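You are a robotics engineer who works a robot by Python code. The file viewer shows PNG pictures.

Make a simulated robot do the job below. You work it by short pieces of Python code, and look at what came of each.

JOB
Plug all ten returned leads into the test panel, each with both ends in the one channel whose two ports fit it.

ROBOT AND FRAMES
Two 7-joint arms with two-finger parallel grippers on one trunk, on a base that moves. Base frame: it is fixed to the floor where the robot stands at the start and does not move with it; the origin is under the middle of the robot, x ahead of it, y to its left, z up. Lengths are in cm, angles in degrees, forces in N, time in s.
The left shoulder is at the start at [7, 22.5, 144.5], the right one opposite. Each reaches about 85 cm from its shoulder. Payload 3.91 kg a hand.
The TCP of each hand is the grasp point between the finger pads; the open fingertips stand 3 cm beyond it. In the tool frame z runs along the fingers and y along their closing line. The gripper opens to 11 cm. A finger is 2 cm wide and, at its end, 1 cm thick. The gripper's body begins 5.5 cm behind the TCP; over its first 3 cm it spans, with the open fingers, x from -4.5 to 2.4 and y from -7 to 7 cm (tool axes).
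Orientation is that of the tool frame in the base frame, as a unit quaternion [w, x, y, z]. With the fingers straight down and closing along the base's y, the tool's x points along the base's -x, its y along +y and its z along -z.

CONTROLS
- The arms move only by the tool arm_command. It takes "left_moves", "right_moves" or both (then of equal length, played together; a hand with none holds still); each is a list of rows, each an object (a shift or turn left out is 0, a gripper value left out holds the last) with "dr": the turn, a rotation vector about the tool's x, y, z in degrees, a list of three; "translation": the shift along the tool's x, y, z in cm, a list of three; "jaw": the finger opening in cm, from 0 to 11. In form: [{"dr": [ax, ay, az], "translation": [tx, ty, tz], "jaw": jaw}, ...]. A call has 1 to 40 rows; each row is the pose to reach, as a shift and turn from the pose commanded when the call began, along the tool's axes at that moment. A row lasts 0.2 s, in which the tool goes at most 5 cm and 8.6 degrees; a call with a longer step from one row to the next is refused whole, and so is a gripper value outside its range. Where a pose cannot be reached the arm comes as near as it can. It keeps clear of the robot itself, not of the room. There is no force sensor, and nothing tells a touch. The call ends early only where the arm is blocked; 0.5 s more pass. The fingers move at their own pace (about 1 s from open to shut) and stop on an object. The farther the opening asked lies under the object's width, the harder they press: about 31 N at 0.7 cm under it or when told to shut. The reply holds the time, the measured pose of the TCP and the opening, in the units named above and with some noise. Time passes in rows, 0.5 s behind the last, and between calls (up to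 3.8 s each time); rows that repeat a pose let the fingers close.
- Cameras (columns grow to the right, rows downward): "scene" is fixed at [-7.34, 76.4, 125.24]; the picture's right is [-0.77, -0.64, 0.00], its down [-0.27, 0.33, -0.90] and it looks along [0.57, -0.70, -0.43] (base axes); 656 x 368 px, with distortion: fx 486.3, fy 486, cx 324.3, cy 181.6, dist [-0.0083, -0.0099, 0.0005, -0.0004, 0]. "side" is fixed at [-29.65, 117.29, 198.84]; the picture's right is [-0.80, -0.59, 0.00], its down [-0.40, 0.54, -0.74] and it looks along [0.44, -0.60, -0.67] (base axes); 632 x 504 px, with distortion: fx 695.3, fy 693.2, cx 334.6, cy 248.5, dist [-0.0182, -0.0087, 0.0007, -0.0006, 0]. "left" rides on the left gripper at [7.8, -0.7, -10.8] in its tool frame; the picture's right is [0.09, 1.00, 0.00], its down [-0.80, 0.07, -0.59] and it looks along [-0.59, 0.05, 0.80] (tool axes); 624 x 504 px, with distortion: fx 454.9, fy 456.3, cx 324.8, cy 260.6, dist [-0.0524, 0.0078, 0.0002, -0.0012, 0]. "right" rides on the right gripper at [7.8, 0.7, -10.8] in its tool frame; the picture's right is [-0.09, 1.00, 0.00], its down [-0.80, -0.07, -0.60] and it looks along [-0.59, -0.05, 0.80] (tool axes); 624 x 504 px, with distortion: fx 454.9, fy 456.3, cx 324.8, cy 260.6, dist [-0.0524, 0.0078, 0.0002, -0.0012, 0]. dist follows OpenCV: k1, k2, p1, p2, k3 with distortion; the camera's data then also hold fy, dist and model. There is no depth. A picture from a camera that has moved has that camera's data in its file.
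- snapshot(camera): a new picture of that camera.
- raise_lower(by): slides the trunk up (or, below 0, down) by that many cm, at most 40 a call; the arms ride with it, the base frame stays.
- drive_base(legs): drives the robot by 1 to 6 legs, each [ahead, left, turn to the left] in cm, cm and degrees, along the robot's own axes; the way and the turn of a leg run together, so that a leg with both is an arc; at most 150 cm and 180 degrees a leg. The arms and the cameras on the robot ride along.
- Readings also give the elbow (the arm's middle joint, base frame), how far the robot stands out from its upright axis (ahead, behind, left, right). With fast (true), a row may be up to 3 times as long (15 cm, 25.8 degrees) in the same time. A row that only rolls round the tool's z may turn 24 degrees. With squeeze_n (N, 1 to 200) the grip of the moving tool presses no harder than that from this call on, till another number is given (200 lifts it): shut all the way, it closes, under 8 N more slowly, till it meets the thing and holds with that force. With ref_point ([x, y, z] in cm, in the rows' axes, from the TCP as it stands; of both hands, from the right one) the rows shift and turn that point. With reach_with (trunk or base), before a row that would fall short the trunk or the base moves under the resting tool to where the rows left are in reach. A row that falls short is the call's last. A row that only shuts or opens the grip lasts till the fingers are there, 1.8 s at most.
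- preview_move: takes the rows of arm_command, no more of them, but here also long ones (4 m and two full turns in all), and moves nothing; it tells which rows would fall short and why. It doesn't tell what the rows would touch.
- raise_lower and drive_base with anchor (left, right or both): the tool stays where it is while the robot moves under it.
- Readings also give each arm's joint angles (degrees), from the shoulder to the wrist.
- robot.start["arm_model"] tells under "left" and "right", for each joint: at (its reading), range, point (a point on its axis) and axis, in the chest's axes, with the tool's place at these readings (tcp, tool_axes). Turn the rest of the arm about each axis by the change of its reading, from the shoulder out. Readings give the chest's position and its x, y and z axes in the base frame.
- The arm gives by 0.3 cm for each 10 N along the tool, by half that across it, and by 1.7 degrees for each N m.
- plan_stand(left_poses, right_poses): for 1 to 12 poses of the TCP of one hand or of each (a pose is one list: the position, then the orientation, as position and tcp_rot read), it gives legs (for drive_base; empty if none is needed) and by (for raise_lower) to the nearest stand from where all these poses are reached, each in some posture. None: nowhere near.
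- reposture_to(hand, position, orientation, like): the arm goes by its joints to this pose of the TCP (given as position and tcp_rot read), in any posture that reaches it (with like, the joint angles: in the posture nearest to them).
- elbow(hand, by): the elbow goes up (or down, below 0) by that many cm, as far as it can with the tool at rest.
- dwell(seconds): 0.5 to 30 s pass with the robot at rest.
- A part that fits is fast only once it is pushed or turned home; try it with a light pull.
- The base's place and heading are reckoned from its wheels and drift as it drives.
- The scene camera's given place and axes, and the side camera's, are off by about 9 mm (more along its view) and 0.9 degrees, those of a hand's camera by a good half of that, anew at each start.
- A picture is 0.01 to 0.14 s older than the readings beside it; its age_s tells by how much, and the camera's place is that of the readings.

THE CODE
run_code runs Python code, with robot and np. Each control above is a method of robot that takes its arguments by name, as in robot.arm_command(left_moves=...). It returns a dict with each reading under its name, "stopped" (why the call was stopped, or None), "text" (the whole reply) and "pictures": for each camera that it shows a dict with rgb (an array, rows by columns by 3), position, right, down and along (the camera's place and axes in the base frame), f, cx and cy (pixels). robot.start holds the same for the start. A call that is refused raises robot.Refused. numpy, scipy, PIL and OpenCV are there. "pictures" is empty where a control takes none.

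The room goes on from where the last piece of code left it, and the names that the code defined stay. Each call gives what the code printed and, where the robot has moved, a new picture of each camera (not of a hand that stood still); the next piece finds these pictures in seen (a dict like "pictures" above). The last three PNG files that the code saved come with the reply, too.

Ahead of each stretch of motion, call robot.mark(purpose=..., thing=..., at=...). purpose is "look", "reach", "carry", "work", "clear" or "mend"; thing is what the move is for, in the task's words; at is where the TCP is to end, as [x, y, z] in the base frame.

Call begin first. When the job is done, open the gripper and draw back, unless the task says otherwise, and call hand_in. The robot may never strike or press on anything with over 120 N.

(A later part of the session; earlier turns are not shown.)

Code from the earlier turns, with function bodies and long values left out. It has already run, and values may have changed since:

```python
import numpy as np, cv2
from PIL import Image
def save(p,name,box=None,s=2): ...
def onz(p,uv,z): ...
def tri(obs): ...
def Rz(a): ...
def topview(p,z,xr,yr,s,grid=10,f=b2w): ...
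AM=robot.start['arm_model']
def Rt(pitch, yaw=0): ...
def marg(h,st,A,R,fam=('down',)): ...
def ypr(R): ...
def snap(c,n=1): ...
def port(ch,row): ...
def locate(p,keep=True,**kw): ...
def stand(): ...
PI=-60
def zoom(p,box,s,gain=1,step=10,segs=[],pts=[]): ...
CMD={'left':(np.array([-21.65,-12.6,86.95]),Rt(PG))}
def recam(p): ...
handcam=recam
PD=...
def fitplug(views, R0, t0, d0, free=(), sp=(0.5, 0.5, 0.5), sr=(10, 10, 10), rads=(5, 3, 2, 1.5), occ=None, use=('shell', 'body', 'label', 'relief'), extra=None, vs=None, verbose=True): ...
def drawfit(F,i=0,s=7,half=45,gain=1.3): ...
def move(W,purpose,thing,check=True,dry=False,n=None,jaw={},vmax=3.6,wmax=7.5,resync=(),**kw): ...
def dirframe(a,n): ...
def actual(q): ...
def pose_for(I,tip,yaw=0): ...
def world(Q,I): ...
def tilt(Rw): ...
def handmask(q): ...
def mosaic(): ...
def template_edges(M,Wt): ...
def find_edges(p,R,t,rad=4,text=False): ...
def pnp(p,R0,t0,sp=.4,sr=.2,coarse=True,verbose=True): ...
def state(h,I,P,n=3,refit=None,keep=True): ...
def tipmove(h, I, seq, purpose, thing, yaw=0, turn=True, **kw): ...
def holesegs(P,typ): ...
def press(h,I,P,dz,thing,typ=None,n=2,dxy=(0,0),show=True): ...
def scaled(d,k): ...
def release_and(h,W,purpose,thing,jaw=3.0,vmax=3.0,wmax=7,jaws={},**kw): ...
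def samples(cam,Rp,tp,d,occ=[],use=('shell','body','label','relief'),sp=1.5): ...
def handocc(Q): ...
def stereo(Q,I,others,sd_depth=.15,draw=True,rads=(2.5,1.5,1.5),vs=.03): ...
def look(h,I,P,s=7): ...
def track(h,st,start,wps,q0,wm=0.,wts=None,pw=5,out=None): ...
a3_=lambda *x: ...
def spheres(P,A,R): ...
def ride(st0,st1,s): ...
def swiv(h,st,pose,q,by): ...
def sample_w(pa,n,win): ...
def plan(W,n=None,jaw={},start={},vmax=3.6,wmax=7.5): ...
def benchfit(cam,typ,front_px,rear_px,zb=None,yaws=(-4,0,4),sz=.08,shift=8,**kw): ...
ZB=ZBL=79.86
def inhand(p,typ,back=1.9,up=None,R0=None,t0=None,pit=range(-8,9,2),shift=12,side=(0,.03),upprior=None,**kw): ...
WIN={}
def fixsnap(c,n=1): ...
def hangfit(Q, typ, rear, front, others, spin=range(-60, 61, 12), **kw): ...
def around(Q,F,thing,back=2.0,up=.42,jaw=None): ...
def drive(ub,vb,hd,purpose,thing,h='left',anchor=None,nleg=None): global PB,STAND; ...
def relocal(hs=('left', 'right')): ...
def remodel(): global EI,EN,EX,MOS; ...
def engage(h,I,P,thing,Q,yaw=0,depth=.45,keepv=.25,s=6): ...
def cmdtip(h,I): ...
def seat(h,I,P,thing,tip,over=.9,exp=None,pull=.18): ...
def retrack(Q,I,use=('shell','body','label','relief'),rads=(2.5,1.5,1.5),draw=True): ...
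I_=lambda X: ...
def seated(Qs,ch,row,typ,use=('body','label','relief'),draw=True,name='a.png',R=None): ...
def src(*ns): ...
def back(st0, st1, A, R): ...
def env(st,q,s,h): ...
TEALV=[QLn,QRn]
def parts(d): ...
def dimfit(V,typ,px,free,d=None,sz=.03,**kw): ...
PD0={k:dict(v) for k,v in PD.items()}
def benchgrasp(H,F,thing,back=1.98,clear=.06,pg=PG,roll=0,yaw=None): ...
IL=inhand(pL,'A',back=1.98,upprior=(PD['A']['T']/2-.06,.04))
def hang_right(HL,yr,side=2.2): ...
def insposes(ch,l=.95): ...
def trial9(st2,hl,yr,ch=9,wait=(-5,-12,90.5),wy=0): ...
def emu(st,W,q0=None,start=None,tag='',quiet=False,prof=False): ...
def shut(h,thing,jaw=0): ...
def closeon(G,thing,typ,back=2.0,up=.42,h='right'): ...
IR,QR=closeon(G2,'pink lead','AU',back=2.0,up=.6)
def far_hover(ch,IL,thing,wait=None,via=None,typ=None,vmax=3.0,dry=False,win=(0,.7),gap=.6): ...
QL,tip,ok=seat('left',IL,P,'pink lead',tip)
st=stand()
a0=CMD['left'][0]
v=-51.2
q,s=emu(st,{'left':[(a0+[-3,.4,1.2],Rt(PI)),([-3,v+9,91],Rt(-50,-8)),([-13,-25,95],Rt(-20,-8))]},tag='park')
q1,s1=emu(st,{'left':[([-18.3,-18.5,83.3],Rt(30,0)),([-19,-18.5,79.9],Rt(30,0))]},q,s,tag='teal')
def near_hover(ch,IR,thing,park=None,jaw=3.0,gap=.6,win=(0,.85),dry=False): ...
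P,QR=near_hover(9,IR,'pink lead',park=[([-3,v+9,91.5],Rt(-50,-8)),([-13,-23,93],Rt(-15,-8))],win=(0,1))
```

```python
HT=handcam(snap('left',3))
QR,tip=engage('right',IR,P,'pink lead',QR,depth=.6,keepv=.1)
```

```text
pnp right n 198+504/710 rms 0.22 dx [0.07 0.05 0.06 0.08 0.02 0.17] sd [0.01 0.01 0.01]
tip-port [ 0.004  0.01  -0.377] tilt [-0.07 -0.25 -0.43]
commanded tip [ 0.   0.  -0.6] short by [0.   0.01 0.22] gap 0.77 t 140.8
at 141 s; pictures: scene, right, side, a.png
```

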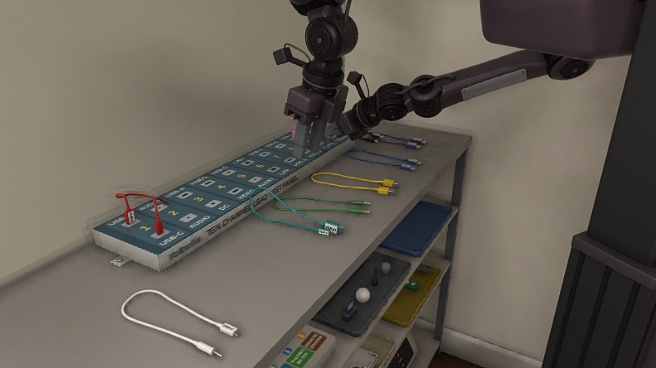

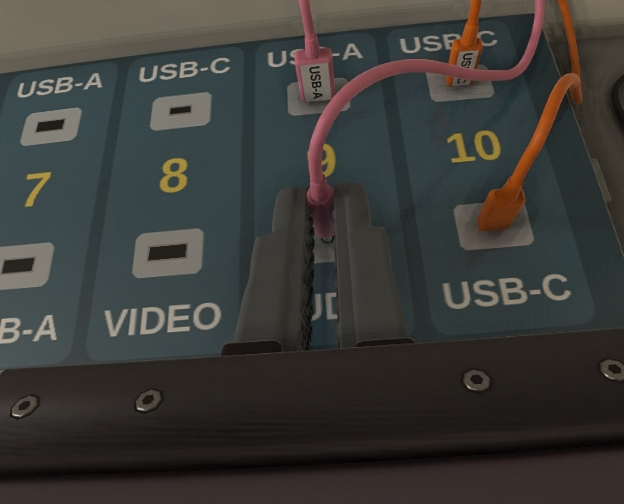

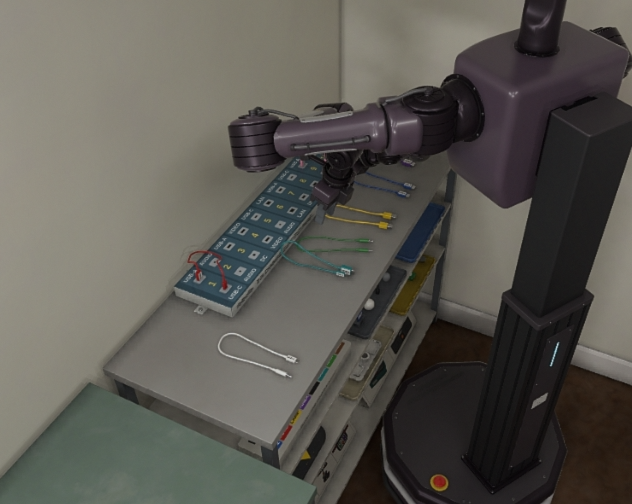

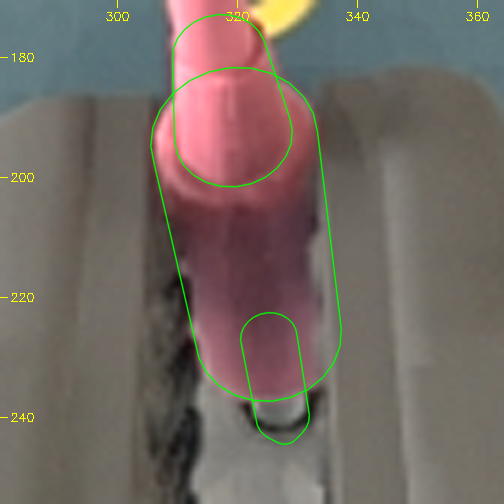

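```python
QR,tip,ok=seat('right',IR,P,'pink lead',tip)
```

```text
pnp right n 190+516/712 rms 0.23 dx [ 0.    0.12 -0.11  0.01  0.05  0.05] sd [0.01 0.01 0.01]
tip-port [ 0.088  0.01  -1.34 ] tilt [-0.09 -0.98 -0.5 ]
commanded tip [ 0.    0.   -2.16] short by [0.09 0.01 0.82] gap 0.77 t 142.3
pnp right n 191+528/724 rms 0.24 dx [ 0.01  0.12 -0.08  0.04 -0.11  0.12] sd [0.01 0.01 0.01]
tip-port [ 0.052  0.01  -1.339] tilt [-0.08  0.09 -0.12]
commanded tip [ 0.06  0.01 -1.16] short by [-0.01  0.   -0.18] gap 0.77 t 143.1
HOLDS body front above panel 0.02
at 143 s; pictures: scene, right, side, a.png
```

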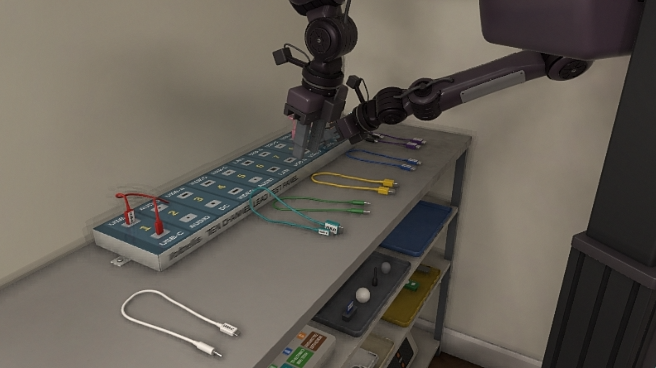

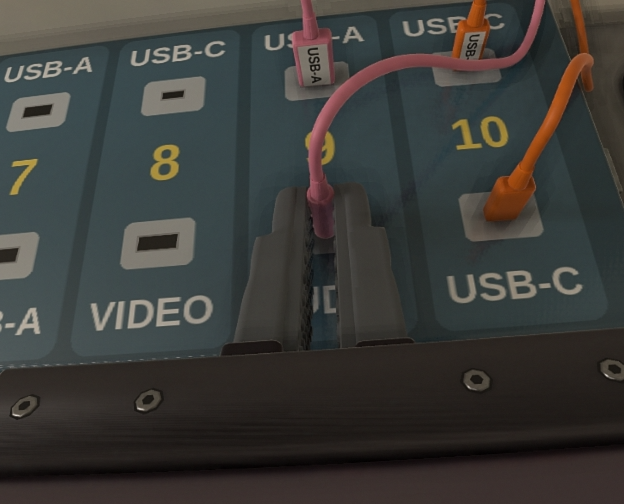

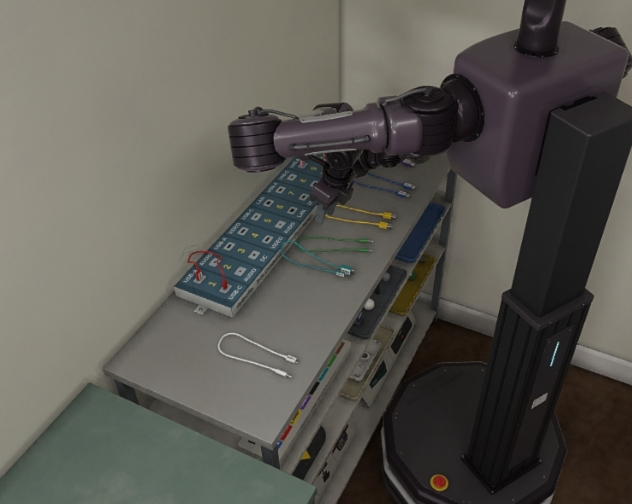

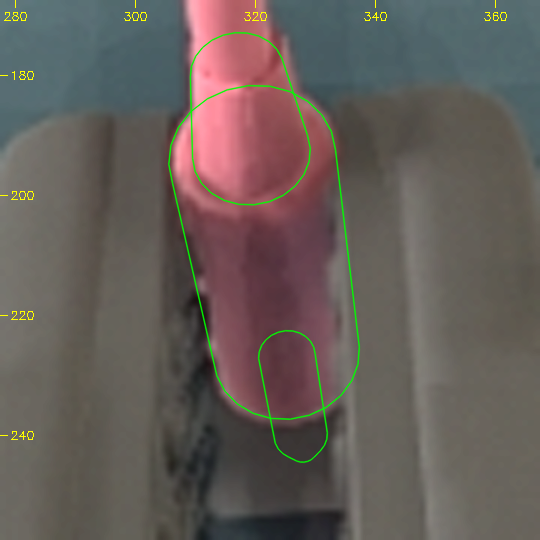

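```python
S1=fixsnap('scene',4); S2=fixsnap('side',4); S1.pop('_f',None)
Image.fromarray(np.vstack([zoom(S1,(240,180,360,245),9,1.4),zoom(S2,(270,235,390,290),9,1.4)])).save('a.png')
Image.fromarray(np.hstack([zoom(TEALV[0],(0,215,60,315),8,1.6),zoom(TEALV[1],(345,270,405,370),8,1.6)])).save('b.png')
Image.fromarray(topview(HT,ZBL+.5,(-26,-2),(-48,-12),30,grid=2,f=lambda X:X)).save('c.png')
```

```text
at 143 s; pictures: a.png, b.png, c.png
```

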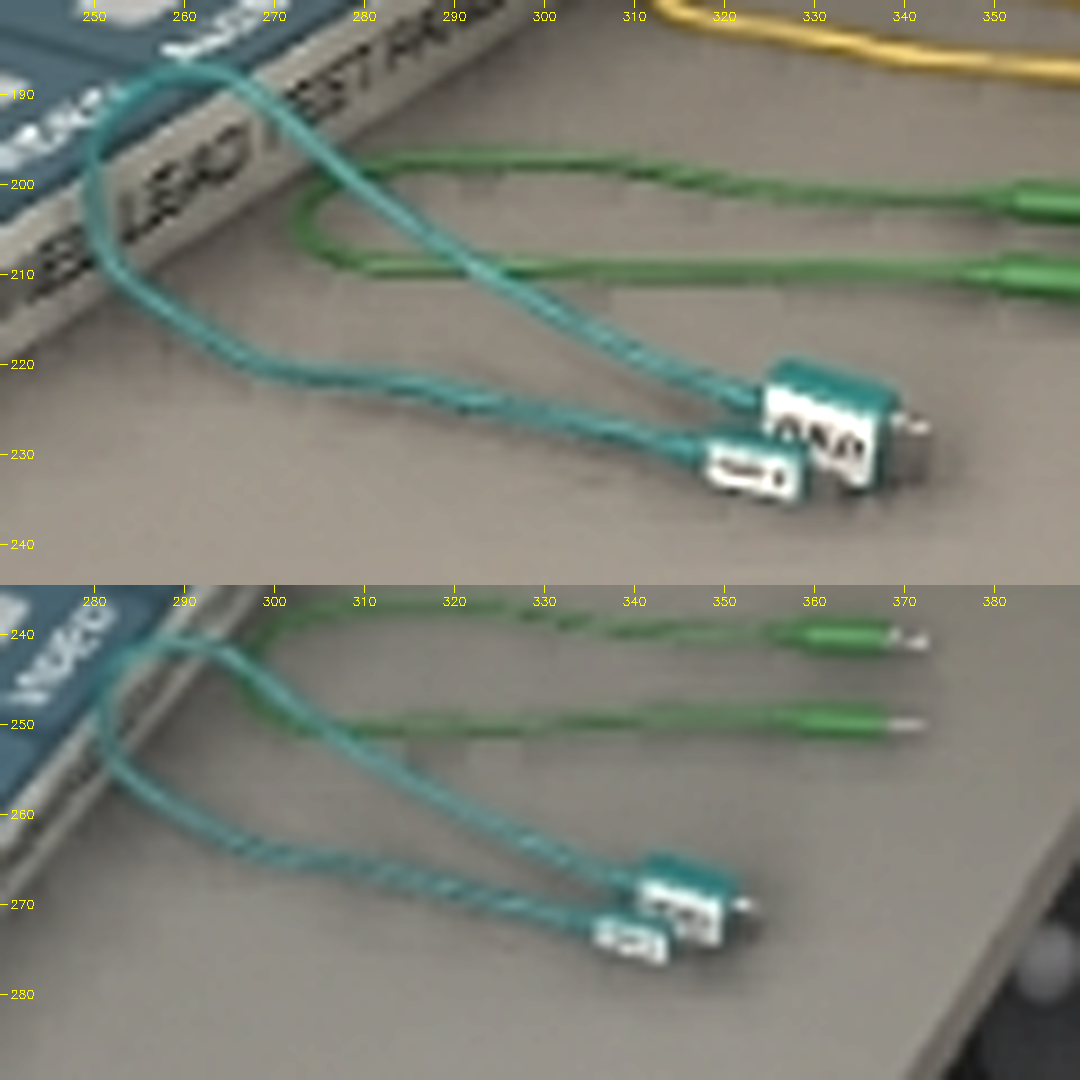

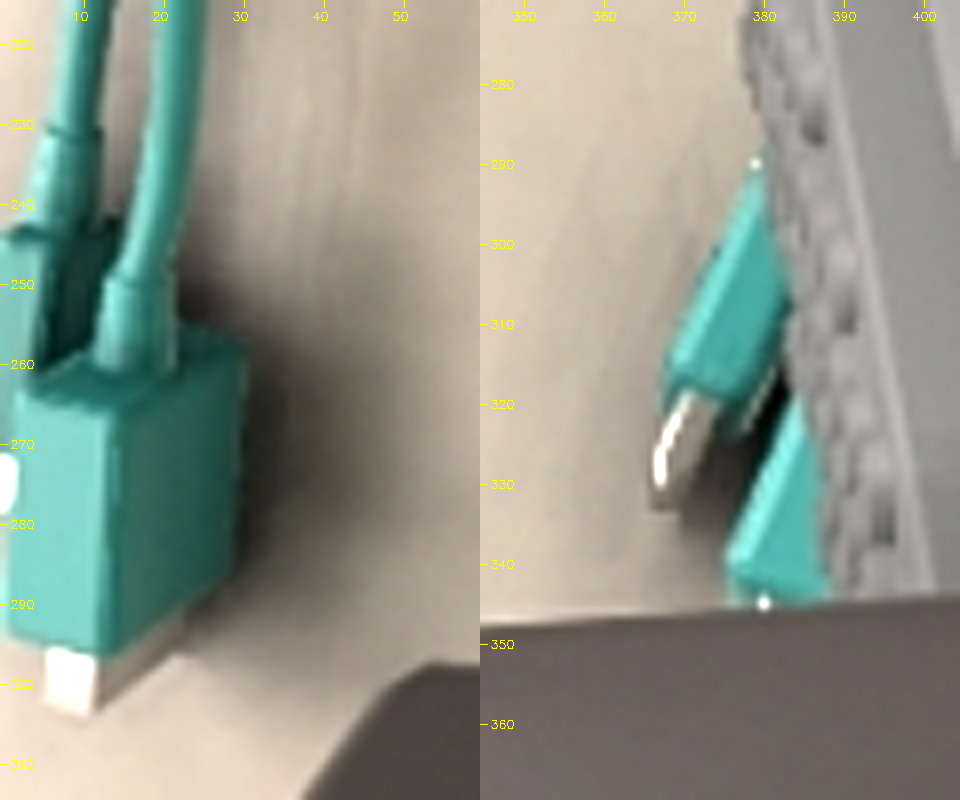

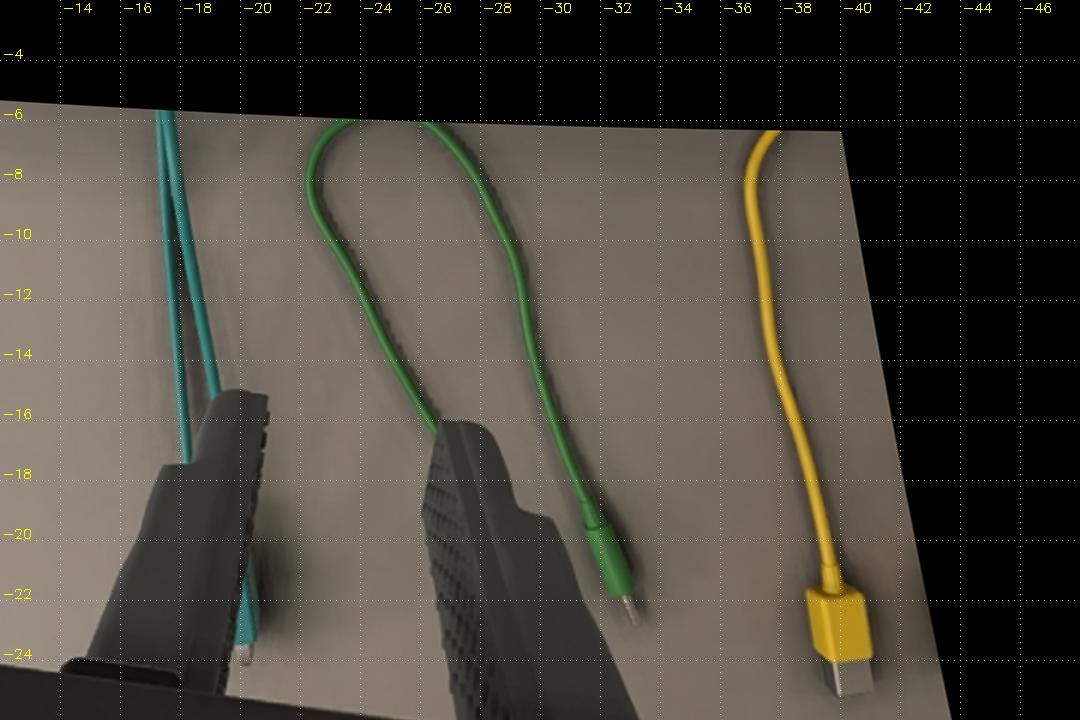

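```python
cV,e=tri([(S1,(330.5,228)),(S2,(345,271))]); cC,e2=tri([(S1,(323.3,232)),(S2,(339.8,274))]); print(cV,e,cC,e2)
T0,T1=[dict(recam(q)) if False else q for q in TEALV]
tV=onz(T0,[(7,295.5),(8,264)],ZBL+1.96); tC=onz(T1,[(371.5,316.5)],ZBL+1.17); print(tV,tC)
RV=dirframe(tV[0]-tV[1],[0,1,0]); FV=fitplug([T0,S1,S2],RV,tV[0]-[0,0,.98],PD['V'],vs=.08,sr=(5,6,6),rads=(2.5,2,1.5),use=('body','label','shell'))
print(FV['ts'][0],FV['R'].round(2))
RC=dirframe([-1,-.05,0],[0,1,0]); FC=fitplug([dict(T1,hands=[handocc(T1)]),S1,S2],RC,tC[0]-[0,0,.585],PD['C'],vs=.08,sr=(5,6,6),rads=(2.5,2,1.5),use=('body','label','shell'))
print(FC['ts'][0],FC['R'].round(2))
Image.fromarray(np.hstack([drawfit(FV,0,6,40),drawfit(FV,1,16,15),drawfit(FV,2,16,15)])).save('a.png')
Image.fromarray(np.hstack([drawfit(FC,0,6,40),drawfit(FC,1,16,15),drawfit(dict(FC,views=[T0],D=[[]]),0,6,40)])).save('b.png')
```

```text
[-21.582 -19.403  80.979] [array([-0.1,  0. ]), array([ 0., -0.])] [-20.593 -18.552  80.284] [array([-0.1,  0. ]), array([ 0., -0.])]
[[-22.726 -20.236  81.82 ]
 [-20.362 -19.702  81.82 ]] [[-21.681 -18.746  81.03 ]]
fit n 127 chi 0.80 dx [-0.08 -0.03  0.06  0.3  -5.2  -7.8 ] sd [0.06 0.07 0.07 1.66 0.7  1.37] {}
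[-22.663 -20.166  80.829] [[-0.98 -0.13 -0.13]
 [-0.13 -0.02  0.99]
 [-0.14  0.99  0.  ]]
fit n 81 chi 1.02 dx [-0.02 -0.1  -0.04 -2.85  1.26 -2.35] sd [0.06 0.1  0.07 1.26 1.04 2.32] {}
[-21.676 -18.793  80.338] [[-1.   -0.04 -0.07]
 [-0.07 -0.05  1.  ]
 [-0.04  1.    0.05]]
at 143 s; pictures: a.png, b.png
```

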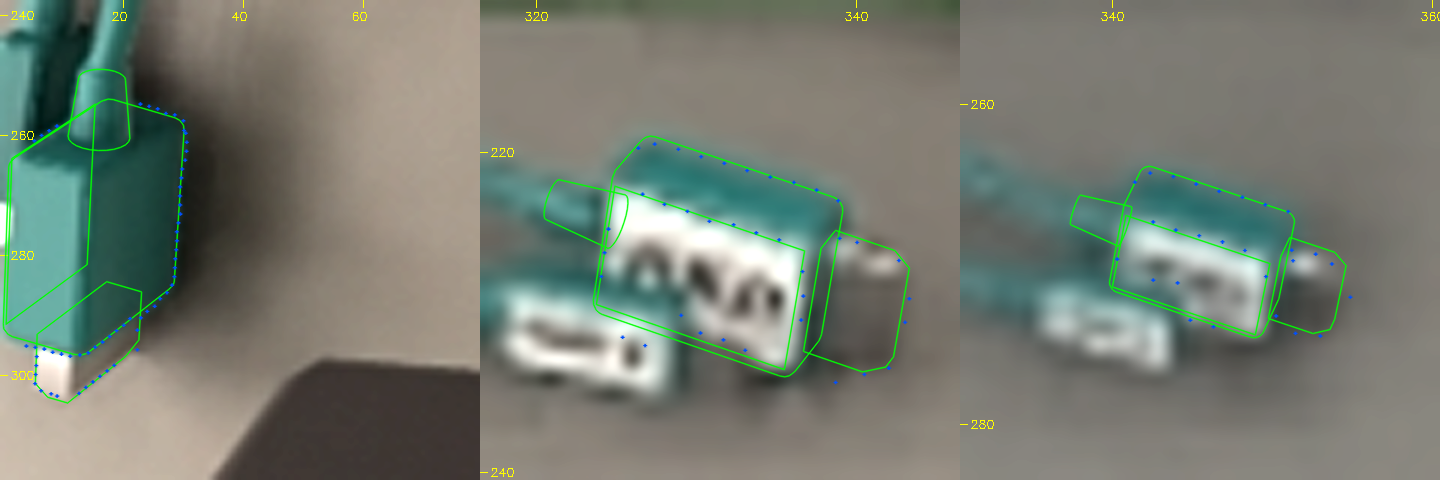

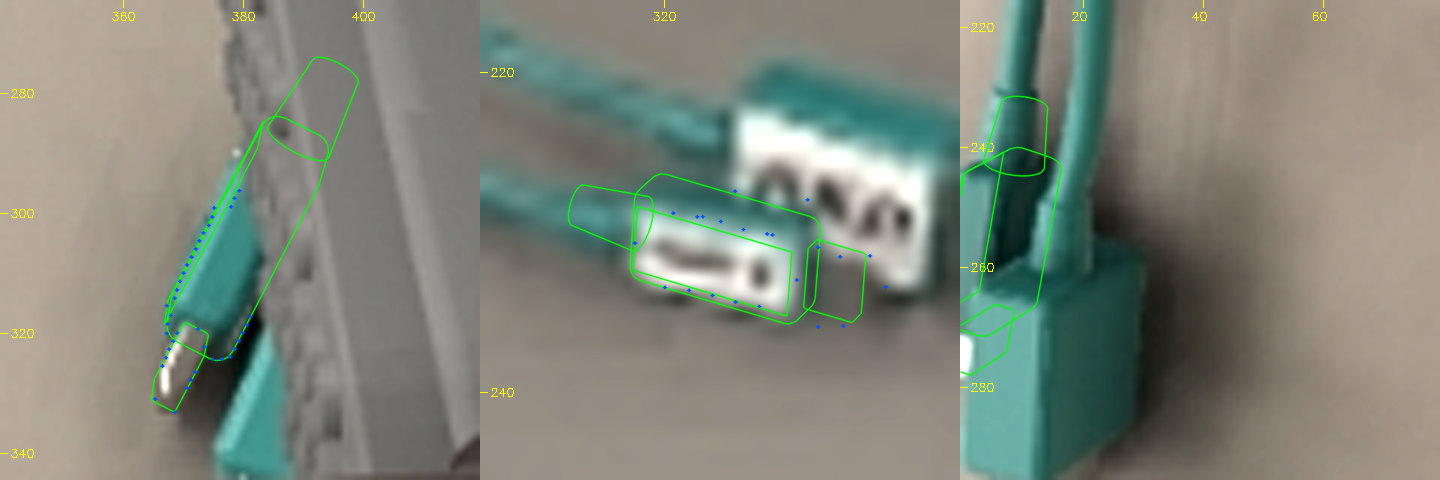

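```python
st=stand(); b0=CMD['right'][0]
WT={'left':[([-20.2,-16.8,83.4],Rt(30,5))],'right':[(b0+[-3,0,1.2],Rt(PI)),([-9,-44,90],Rt(PI,12)),([-13,-36,92],Rt(-58,30))]}
q,s=emu(st,WT,tag='hover')
q1,s1=emu(st,{'left':[([-19.7,-19.5,79.9],Rt(30,4))]},q,s,tag='teal')
for hl in ([-12,-27,116.5,-5,-25],[-10,-28,116.5,-10,-30],[-12,-30,116.5,-15,-30],[-9,-26,116,-10,-30],[-14,-28,116.5,-15,-15]):
    HL=(np.array(hl[:3],float),Rt(hl[4],hl[3]))
    q2,s2=emu(st,{'left':[([-19.7,-19.7,85],Rt(28,3)),([-18.5,-21,101],Rt(10,-2)),HL]},q1,s1,tag='lift%s'%hl)
    hv,G=hang_right(HL,40+hl[3]); emu(st,{'right':[hv,G]},q2,s2,'   take')
```

```text
hover | l err 0.0 m 13 v>-28.4 u<-2.4 q[75, 68, -117, 102, -62, 15, -23] elb[-16, 4, 128] | r err 0.0 m 33 v>-75.9 u<0.1 q[36, 25, -82, 99, -8, -25, -134] elb[-56, -69, 110] | apart 11.7 at 1.00
teal | l err 0.0 m 23 v>-25.1 u<-2.0 q[71, 59, -117, 94, -58, 15, -22] elb[-14, 0, 126] | apart 8.8 at 1.00
lift[-12, -27, 116.5, -5, -25] | l err 1.6 m  0 v>-32.5 u<-2.0 q[149, 54, -124, 144, -83, 8, 18] elb[-19, 2, 148] | apart 8.4 at 0.15
   take | r err 0.0 m 27 v>-75.7 u<-6.2 q[37, 4, -87, 76, -4, -20, -137] elb[-49, -60, 109] | apart 10.2 at 0.80
lift[-10, -28, 116.5, -10, -30] | l err 1.5 m  0 v>-33.1 u<-2.0 q[147, 55, -125, 144, -82, 0, 13] elb[-19, 2, 147] | apart 8.4 at 0.15
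   take | r err 0.0 m 25 v>-75.7 u<-4.2 q[37, 2, -86, 73, -2, -22, -137] elb[-48, -59, 109] | apart 10.0 at 0.80
lift[-12, -30, 116.5, -15, -30] | l err 1.4 m  0 v>-34.7 u<-2.0 q[144, 53, -120, 144, -81, 1, 13] elb[-18, 1, 148] | apart 8.4 at 0.15
   take | r err 0.0 m 29 v>-75.6 u<-6.3 q[34, 6, -87, 80, 4, -26, -138] elb[-51, -61, 108] | apart 10.2 at 0.85
lift[-9, -26, 116, -10, -30] | l err 1.6 m  0 v>-31.1 u<-2.0 q[149, 62, -128, 144, -83, -3, 7] elb[-20, 5, 145] | apart 8.4 at 0.15
   take | r err 0.0 m 20 v>-75.6 u<-3.2 q[37, -3, -87, 68, -1, -21, -137] elb[-47, -57, 109] | apart 10.1 at 0.80
lift[-14, -28, 116.5, -15, -15] | l err 1.5 m  0 v>-33.3 u<-2.0 q[147, 58, -121, 140, -82, 18, 3] elb[-19, 3, 147] | apart 8.4 at 0.15
   take | r err 0.0 m 29 v>-75.7 u<-8.3 q[33, 6, -89, 82, 8, -29, -139] elb[-51, -60, 107] | apart 10.6 at 0.80
at 143 s; pictures: none, as the robot has not moved
```

```python
for mid,hl in (([-17,-22,101,-2,22],[-9,-28,116.5,-10,-20]),([-16,-24,101,-8,18],[-9,-30,116.5,-15,-22]),([-16,-24,101,-12,20],[-11,-30,116.5,-25,-15]),([-15,-23,101,-10,20],[-8,-27,116.5,-20,-20]),([-16,-25,101,-15,15],[-9,-33,116.5,-25,-30])):
    HL=(np.array(hl[:3],float),Rt(hl[4],hl[3]))
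    q2,s2=emu(st,{'left':[([-19.5,-19.9,85],Rt(29,2)),(mid[:3],Rt(mid[4],mid[3])),HL]},q1,s1,tag='lift%s'%hl)
    hv,G=hang_right(HL,40+hl[3]); emu(st,{'right':[hv,G]},q2,s2,'   take')
```

```text
lift[-9, -28, 116.5, -10, -20] | l err 0.8 m  0 v>-33.3 u<-1.7 q[146, 57, -126, 135, -81, 10, 2] elb[-19, 2, 147] | apart 8.1 at 0.15
   take | r err 0.0 m 23 v>-75.6 u<-3.2 q[37, 0, -86, 71, -2, -21, -136] elb[-48, -59, 109] | apart 10.2 at 0.80
lift[-9, -30, 116.5, -15, -22] | l err 0.3 m  0 v>-35.0 u<-1.6 q[141, 56, -121, 134, -81, 6, 0] elb[-18, 1, 146] | apart 8.0 at 0.15
   take | r err 0.0 m 25 v>-75.5 u<-3.3 q[36, 2, -85, 73, 1, -24, -136] elb[-49, -59, 108] | apart 10.2 at 0.75
lift[-11, -30, 116.5, -25, -15] | l err 0.3 m  0 v>-34.8 u<-1.2 q[142, 58, -121, 133, -80, 15, -13] elb[-18, 2, 146] | apart 8.0 at 0.15
   take | r err 0.0 m 26 v>-75.5 u<-5.6 q[33, 3, -88, 77, 15, -33, -138] elb[-50, -59, 107] | apart 10.6 at 0.85
lift[-8, -27, 116.5, -20, -20] | l err 0.5 m  0 v>-31.8 u<0.0 q[147, 65, -126, 134, -82, 8, -14] elb[-19, 5, 144] | apart 8.0 at 0.15
   take | r err 0.0 m 19 v>-75.5 u<-2.4 q[35, -4, -87, 68, 8, -28, -137] elb[-48, -56, 108] | apart 10.3 at 0.80
lift[-9, -33, 116.5, -25, -30] | l err 0.0 m  0 v>-36.9 u<-2.0 q[137, 57, -117, 138, -78, -4, -5] elb[-17, 1, 145] | apart 7.4 at 0.45
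   take | r err 0.0 m 27 v>-75.7 u<-3.6 q[34, 4, -85, 75, 10, -30, -136] elb[-50, -60, 108] | apart 10.2 at 0.80
at 143 s; pictures: none, as the robot has not moved
```

```python
O=[]; track('left',st,s1['left'],[([-19.5,-19.9,85],Rt(29,2)),([-16,-25,101],Rt(15,-15)),([-9,-33,116.5],Rt(-30,-25))],q1['left'],.1,pw=15,out=O)
for o in O[::4]: print(o[0].round().astype(int),o[4].round(0),round(o[2],1))
for st2 in ((-59,-19,-24,132.5),(-59,-18,-15,132.5),(-59,-24,-12,132.5)):
    print(st2); s0=ride(st,st2,s)
    qa,sa=emu(st2,{'left':[([-19.7,-19.5,79.9],Rt(30,4))]},q,s0,tag='teal')
    HL=(np.array([-13,-24,116.5]),Rt(-36,-8))
    qb,sb=emu(st2,{'left':[([-19.7,-19.7,85],Rt(28,3)),([-18,-21,101],Rt(5,-2)),HL]},qa,sa,tag='lift')
    hv,G=hang_right(HL,35); qb,sb=emu(st2,{'right':[hv,G]},qb,sb,'take'); far,near=insposes(8); v=far[0][1]; wt=([-5,v-14,90.5],Rt(PI))
    qb,sb=emu(st2,{'left':[([-3,v+10,104],Rt(-54,-3)),(np.array(far[0])+[-1.5,0,5],far[1]),far],'right':[((G[0]+wt[0])/2+[-2,-2,1.5],Rt(PI,17)),wt]},qb,sb,'far ')
```

```text
[  71   60 -117   95  -59   15  -22] [-20. -20.  80.] 0.0
[  77   64 -115  102  -65   14  -20] [-19. -20.  85.] 0.0
[  83   65 -113  109  -72   14  -19] [-19. -21.  90.] 0.0
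[  90   65 -111  114  -78   14  -18] [-18. -22.  94.] 0.0
[  97   63 -110  118  -82   14  -18] [-17. -24.  99.] 0.0
[ 106   61 -111  121  -84   15  -16] [-16. -26. 102.] 0.0
[ 115   60 -113  125  -84   15  -14] [-14. -27. 106.] 0.0
[ 124   59 -115  129  -82   13  -12] [-13. -29. 110.] 0.0
[ 131   58 -116  133  -81    7   -9] [-11. -31. 113.] 0.0
[ 135   57 -116  137  -79   -1   -6] [ -9. -32. 116.] 0.0
(-59, -19, -24, 132.5)
teal | l err 0.0 m 21 v>-25.1 u<-2.6 q[71, 33, -113, 79, -63, 20, -17] elb[-15, 3, 123] | apart -2.2 at 0.95
lift | l err 0.0 m  3 v>-29.1 u<-2.6 q[135, 29, -113, 136, -80, -4, 28] elb[-21, 3, 151] | apart -1.8 at 0.00
take | r err 0.0 m 37 v>-68.8 u<-7.1 q[37, 20, -82, 86, -4, -18, -135] elb[-50, -57, 110] | apart 8.3 at 0.00
far  | l err 1.3 m  0 v>-50.6 u<7.6 q[56, -22, -117, 8, -24, -45, -39] elb[-29, -22, 117] | r err 0.0 m 37 v>-73.2 u<-5.0 q[37, 44, -69, 84, 0, -16, -118] elb[-57, -66, 115] | apart 0.2 at 0.75
(-59, -18, -15, 132.5)
teal | l err 0.0 m 18 v>-25.3 u<-3.0 q[72, 17, -114, 67, -66, 24, -21] elb[-18, 2, 123] | apart -2.0 at 0.65
lift | l err 0.0 m  5 v>-29.1 u<-3.0 q[130, 19, -109, 126, -78, -6, 22] elb[-23, 4, 151] | apart -2.4 at 0.20
take | r err 0.0 m 36 v>-70.4 u<-7.1 q[34, 31, -81, 94, 1, -20, -133] elb[-47, -59, 111] | apart 7.6 at 0.15
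far  | l err 14.0 m  0 v>-50.5 u<7.6 q[59, 5, -98, 68, -1, -75, -72] elb[-22, -4, 117] | r err 0.0 m 39 v>-74.7 u<-5.0 q[32, 57, -69, 90, 6, -16, -112] elb[-55, -67, 118] | apart 1.2 at 0.60
(-59, -24, -12, 132.5)
teal | l err 0.0 m 17 v>-25.5 u<-2.8 q[73, 22, -116, 70, -67, 23, -26] elb[-20, 0, 123] | apart -2.1 at 0.75
lift | l err 0.0 m  6 v>-29.1 u<-2.8 q[130, 29, -109, 133, -78, -8, 17] elb[-24, 5, 150] | apart -1.6 at 0.00
take | r err 0.0 m 36 v>-73.4 u<-7.1 q[33, 26, -82, 92, 6, -26, -135] elb[-44, -62, 109] | apart 7.2 at 0.00
far  | l err 5.5 m  0 v>-50.5 u<7.6 q[53, -23, -113, 8, -11, -44, -56] elb[-30, -21, 116] | r err 0.0 m 37 v>-80.0 u<-5.0 q[29, 57, -70, 96, 12, -25, -114] elb[-53, -73, 117] | apart 0.2 at 0.75
at 143 s; pictures: none, as the robot has not moved
```

```python
WT={'left':[([-20.2,-16.8,83.6],Rt(30,5))],'right':[(b0+[-3,0,1.2],Rt(PI)),([-9,-45,90],Rt(PI,8)),([-12,-38,92],Rt(-58,20))]}
emu(st,WT); release_and('right',WT,'reach','teal lead',jaw=3.4,vmax=3.0)
H=handcam(snap('left',3)); QR=locate(snap('right',2))
Image.fromarray(np.hstack([drawfit(dict(FV,views=[H],D=[[]]),0,6,55),drawfit(dict(FC,views=[H],D=[[]]),0,6,55)])).save('a.png')
```

```text
| l err 0.0 m 13 v>-28.4 u<-2.4 q[75, 68, -117, 102, -62, 15, -22] elb[-16, 4, 128] | r err 0.0 m 33 v>-75.0 u<0.2 q[33, 24, -82, 100, 1, -33, -135] elb[-57, -68, 109] | apart 13.4 at 1.00
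left apex [-20.4  -16.99  83.58] ypr [ 5.1 30.  -0.1] cmd [-20.2 -16.8  83.6] gap 3.04 q [78, 69, -120, 104, -61, 15, -22] elbow [-16.   4. 129.] t 146.7 zc 132.38
right apex [-12.48 -38.23  92.09] ypr [ 20.3 -58.   -0.2] cmd [-12. -38.  92.] gap 3.42 q [32, 25, -80, 101, 1, -33, -137] elbow [-58. -68. 108.] t 146.7 zc 132.38
pnp right n 317+291/608 rms 0.18 dx [ 0.09  0.14  0.04 -0.07  0.08  0.01] sd [0.01 0.02 0.02]
at 147 s; pictures: scene, right, left, side, a.png
```

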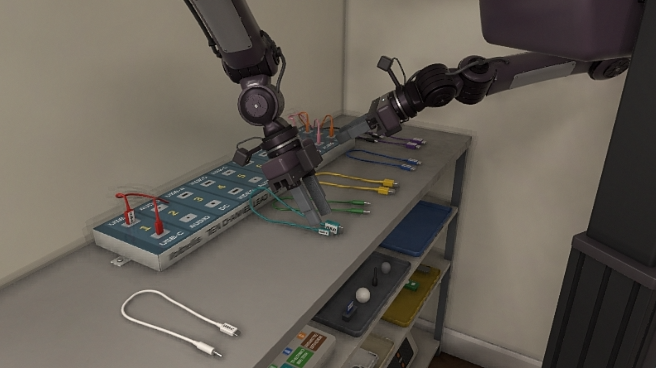

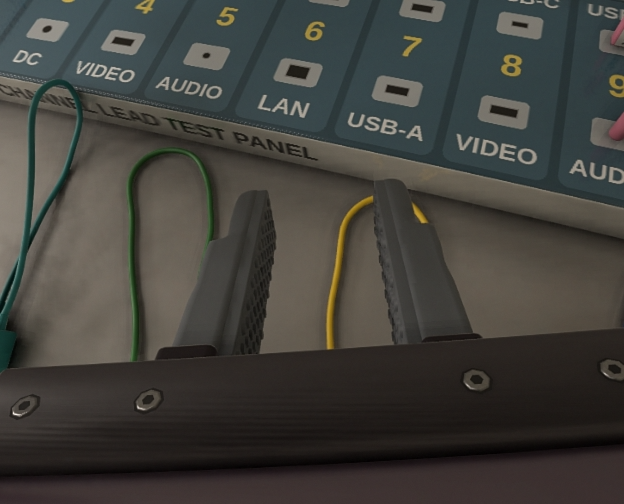

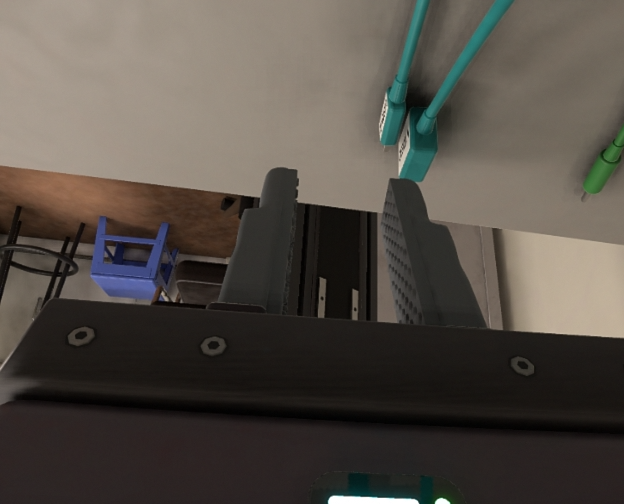

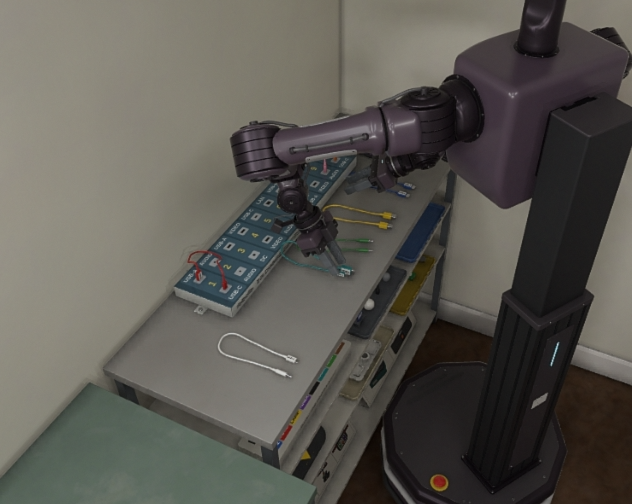

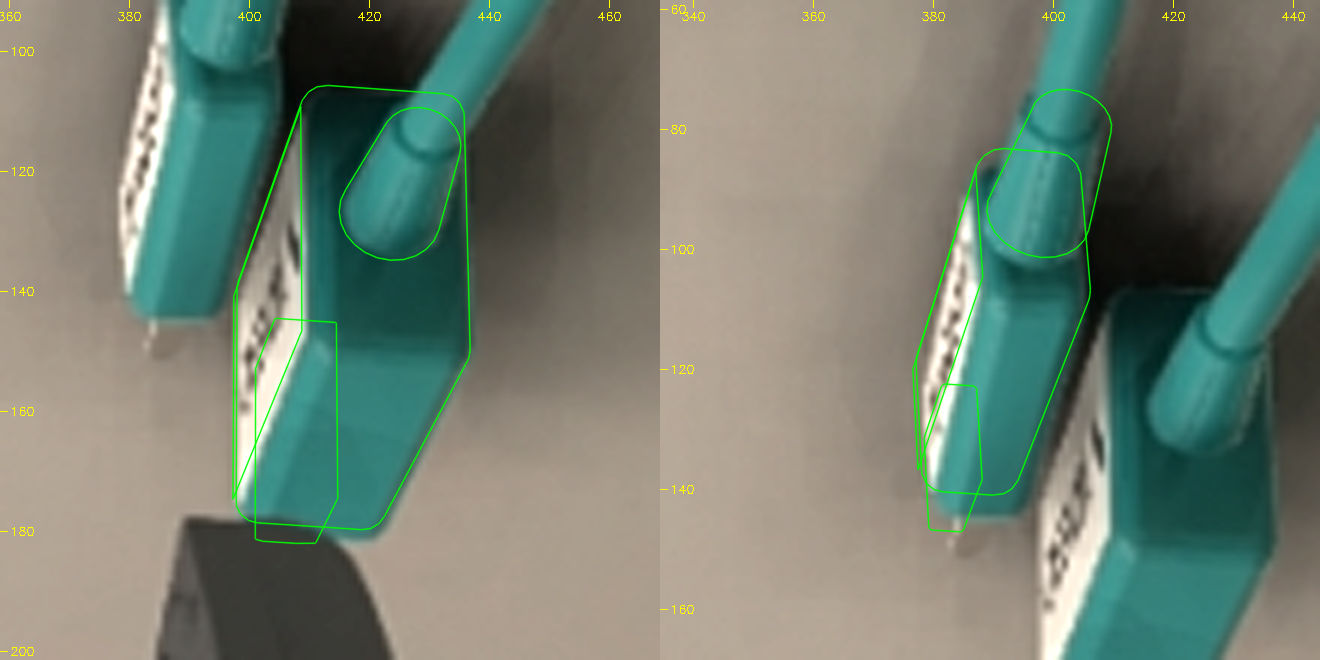

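```python
FC=fitplug([H],FC['R'],FC['ts'][0]+[0,0,.1],PD['C'],sr=(3,3,3),rads=(2.5,2,1.5),extra=lambda R,t,d:[(t[2]-ZBL-d['W']/2)/.04,R[2,0]/.01]); print(FC['t'],FC['R'].round(2))
FV=fitplug([H],FV['R'],FV['ts'][0],PD['V'],sr=(3,2,3),rads=(2.5,2,1.5),use=('body','label','relief'),extra=lambda R,t,d:[(t[2]-ZBL-d['W']/2)/.04]); print(FV['t'],FV['R'].round(2))
cL=FV['t']-FV['R'][:,0]*1.25+FV['R'][:,2]*.53; print(cL)
CMD['left']=actual(H); R=Rt(30,5); y=Rz(5)@[0,1,0]; c0=np.r_[cL[:2],ZBL]+y*2.57
move({'left':[(c0+y*.35+[.1,0,2.2],R),(c0+y*.25+[0,0,1.42],R),(c0-y*.3+[0,0,1.52],R),(c0-y*1.15+[0,0,1.85],R)]},'work','teal lead',vmax=.8)
H=handcam(snap('left',3)); save(H,'a.png',(250,40,520,260),4)
```

```text
fit n 117 chi 0.62 dx [ 0.09  0.03 -0.1  -1.82  2.86  2.63] sd [0.05 0.03 0.01 0.37 0.19 0.47] {}
[-21.761 -18.897  80.457] [[-0.99  0.01 -0.12]
 [-0.12 -0.08  0.99]
 [ 0.    1.    0.08]]
fit n 166 chi 0.81 dx [ 0.15  0.01 -0.05 -0.36 -0.06  2.56] sd [0.05 0.03 0.01 0.19 0.15 0.63] {}
[-22.8   -20.237  80.815] [[-0.99 -0.09 -0.13]
 [-0.13 -0.02  0.99]
 [-0.09  1.    0.01]]
[-21.635 -19.549  80.933]
left apex [-21.93 -18.27  81.7 ] ypr [ 5.2 30.1  0.1] cmd [-21.76 -18.13  81.71] gap 3.04 q [74, 65, -119, 103, -58, 13, -19] elbow [-16.   2. 127.] t 148.6 zc 132.38
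at 149 s; pictures: scene, left, side, a.png
```

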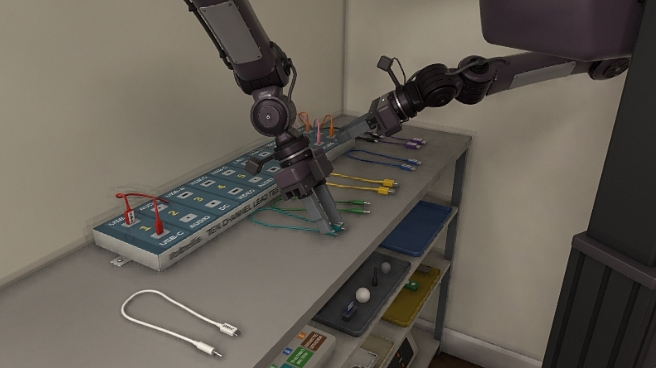

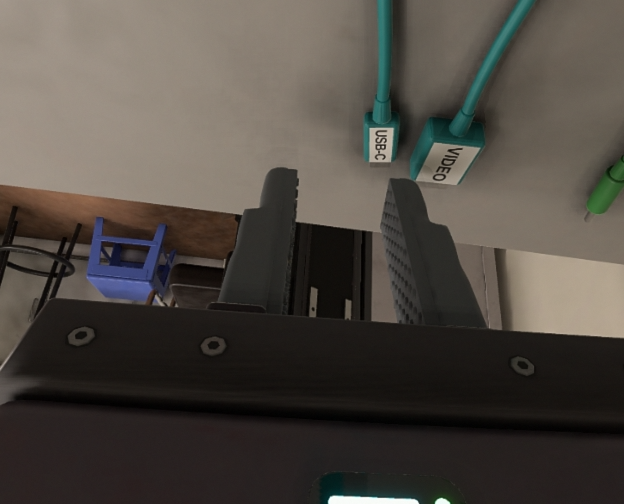

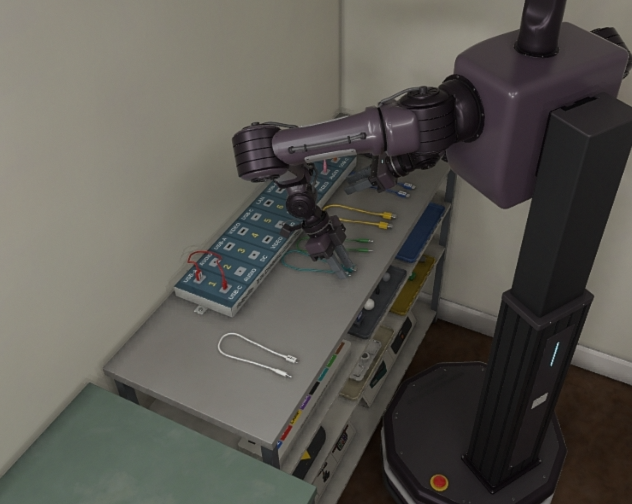

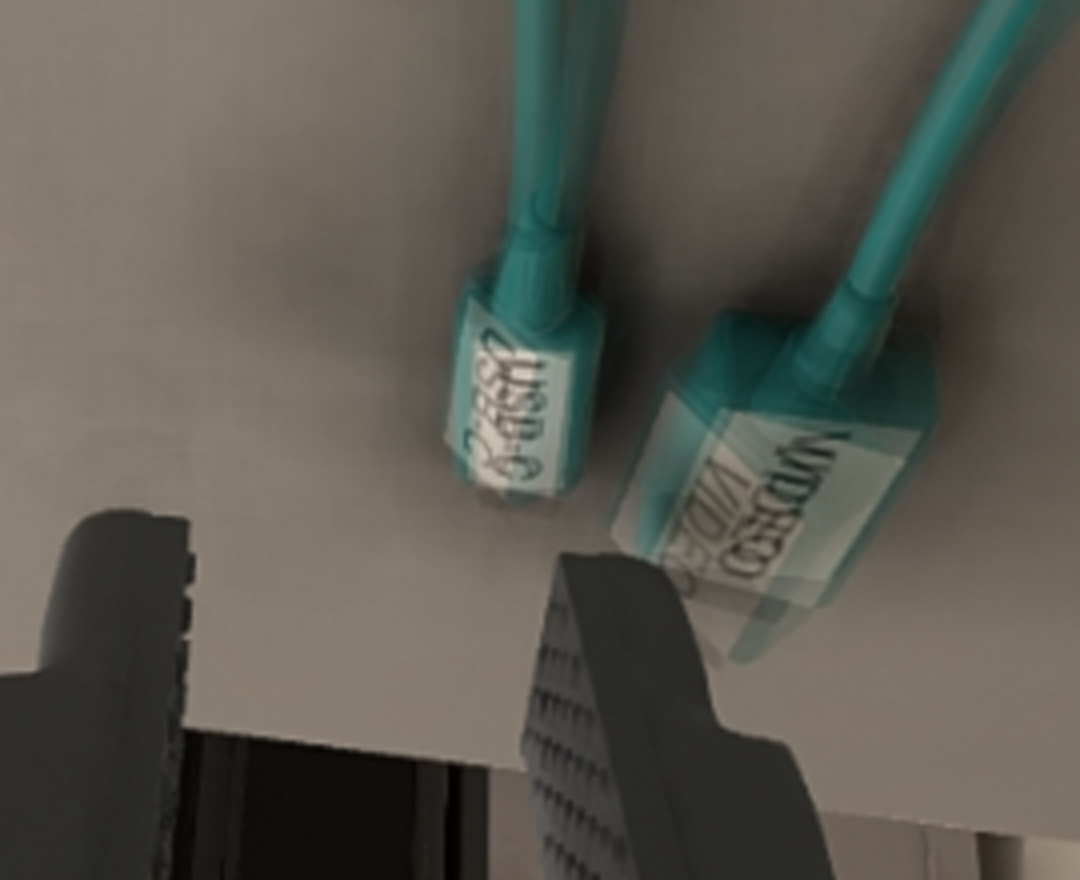

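```python
H=handcam(snap('left',3))
FC=benchfit(H,'C',(380,162),(382,124),sz=.04,shift=5); FV=benchfit(H,'V',(438,181),(458,137),sz=.04,shift=5,yaws=(-8,-4,0,4,8))
FC2=fitplug([H],FC['R'],FC['t'],dict(PD['C'],l=.78,lt=.22,tp=.08),free=('l',),sp=(.02,.02,.02),sr=(.3,.3,.3),rads=(2,1.5))
Image.fromarray(np.hstack([drawfit(FC2,0,6,50,1.5),drawfit(FV,0,6,50,1.5)])).save('a.png')
for F_ in (FC,FV):
    d=F_['d']; print([ (F_['t']+F_['R']@[x,s*d['W']/2,0]).round(2)[:2].tolist() for x in(0,-d['L']) for s in(-1,1)])
S1=fixsnap('scene',2); save(S1,'b.png',(220,160,400,260),6)
```

```text
fit n 180 chi 0.52 dx [-0.03  0.02  0.    0.08  0.4   0.11] sd [0.04 0.01 0.03 0.58 0.23 0.2 ] {}
plug front [-22.48 -19.67  80.19] bench 79.86 ypr [14.3 -0.4 -0.1]
fit n 260 chi 0.49 dx [-0.08 -0.02  0.05  0.18  0.44  0.31] sd [0.03 0.01 0.02 0.24 0.15 0.17] {}
plug front [-22.64 -21.88  80.43] bench 79.91 ypr [ 4.5 -0.4 -0.2]
fit n 177 chi 0.50 dx [-0.   -0.    0.   -0.01 -0.05 -0.03] sd [0.02 0.   0.01 0.27 0.17 0.16] {'l': np.float64(0.687)}
[[-22.63, -19.1], [-22.34, -20.24], [-20.57, -18.58], [-20.28, -19.71]]
[[-22.72, -20.9], [-22.56, -22.85], [-20.23, -20.7], [-20.08, -22.66]]
at 149 s; pictures: a.png, b.png
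```

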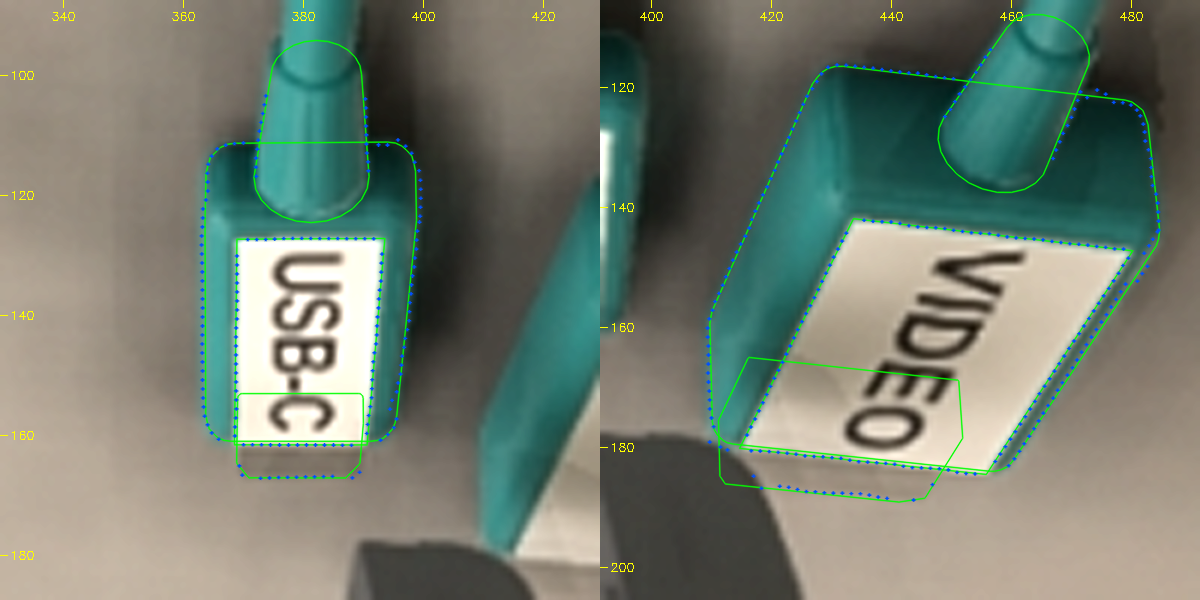

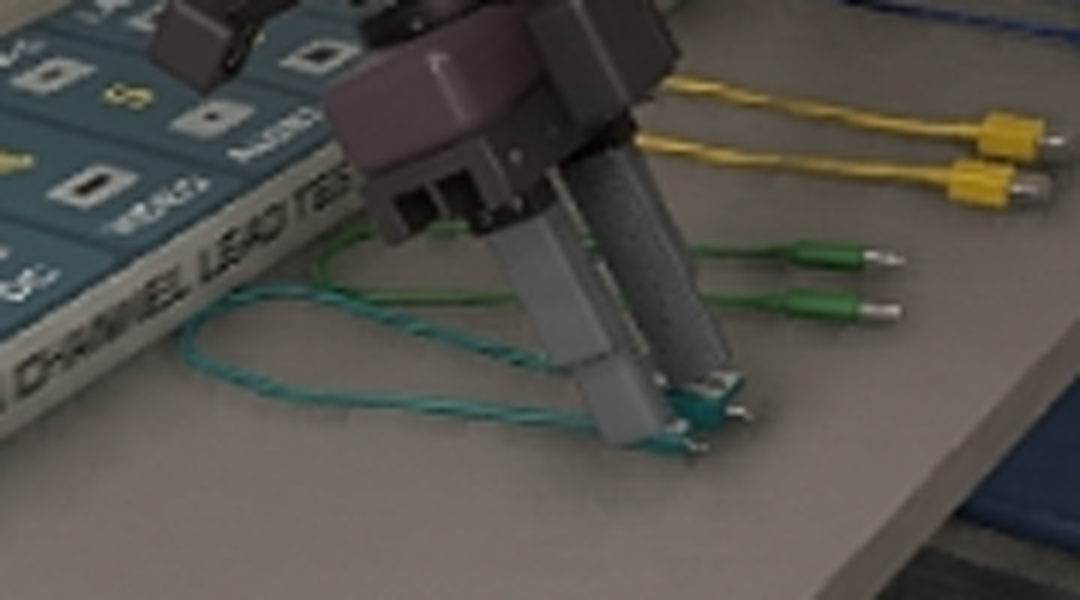

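```python
PD['C']=dict(PD0['C'],l=.72,lt=.2,tp=.08); PD['Cb']=dict(PD['C'],wl=0); PD['Vb']=dict(PD['V'],wl=0)
CMD['left']=actual(H); zb=79.875
cL=FV['t']-FV['R'][:,0]*1.2-FV['R'][:,1]*.98; print(cL,CMD['left'][0]); y=Rz(7)@[0,1,0]; c0=np.r_[cL[:2],zb]+y*2.57
move({'left':[(c0+y*.3+[0,0,1.2],Rt(30,6)),(c0+y*.15+[0,0,.79],Rt(30,7)),(c0-y*.6+[0,0,.78],Rt(30,8)),(c0-y*1.6+[0,0,.72],Rt(30,10))]},'work','teal lead',vmax=.8)
```

```text
[-21.519 -20.805  80.44 ] [-21.849 -18.204  81.666]
left apex [-21.64 -19.95  80.6 ] ypr [10.3 30.1  0.2] cmd [-21.64 -19.84  80.6 ] gap 3.03 q [73, 63, -120, 101, -54, 14, -14] elbow [-16.   2. 127.] t 150.2 zc 132.42
at 150 s; pictures: scene, left, side
```

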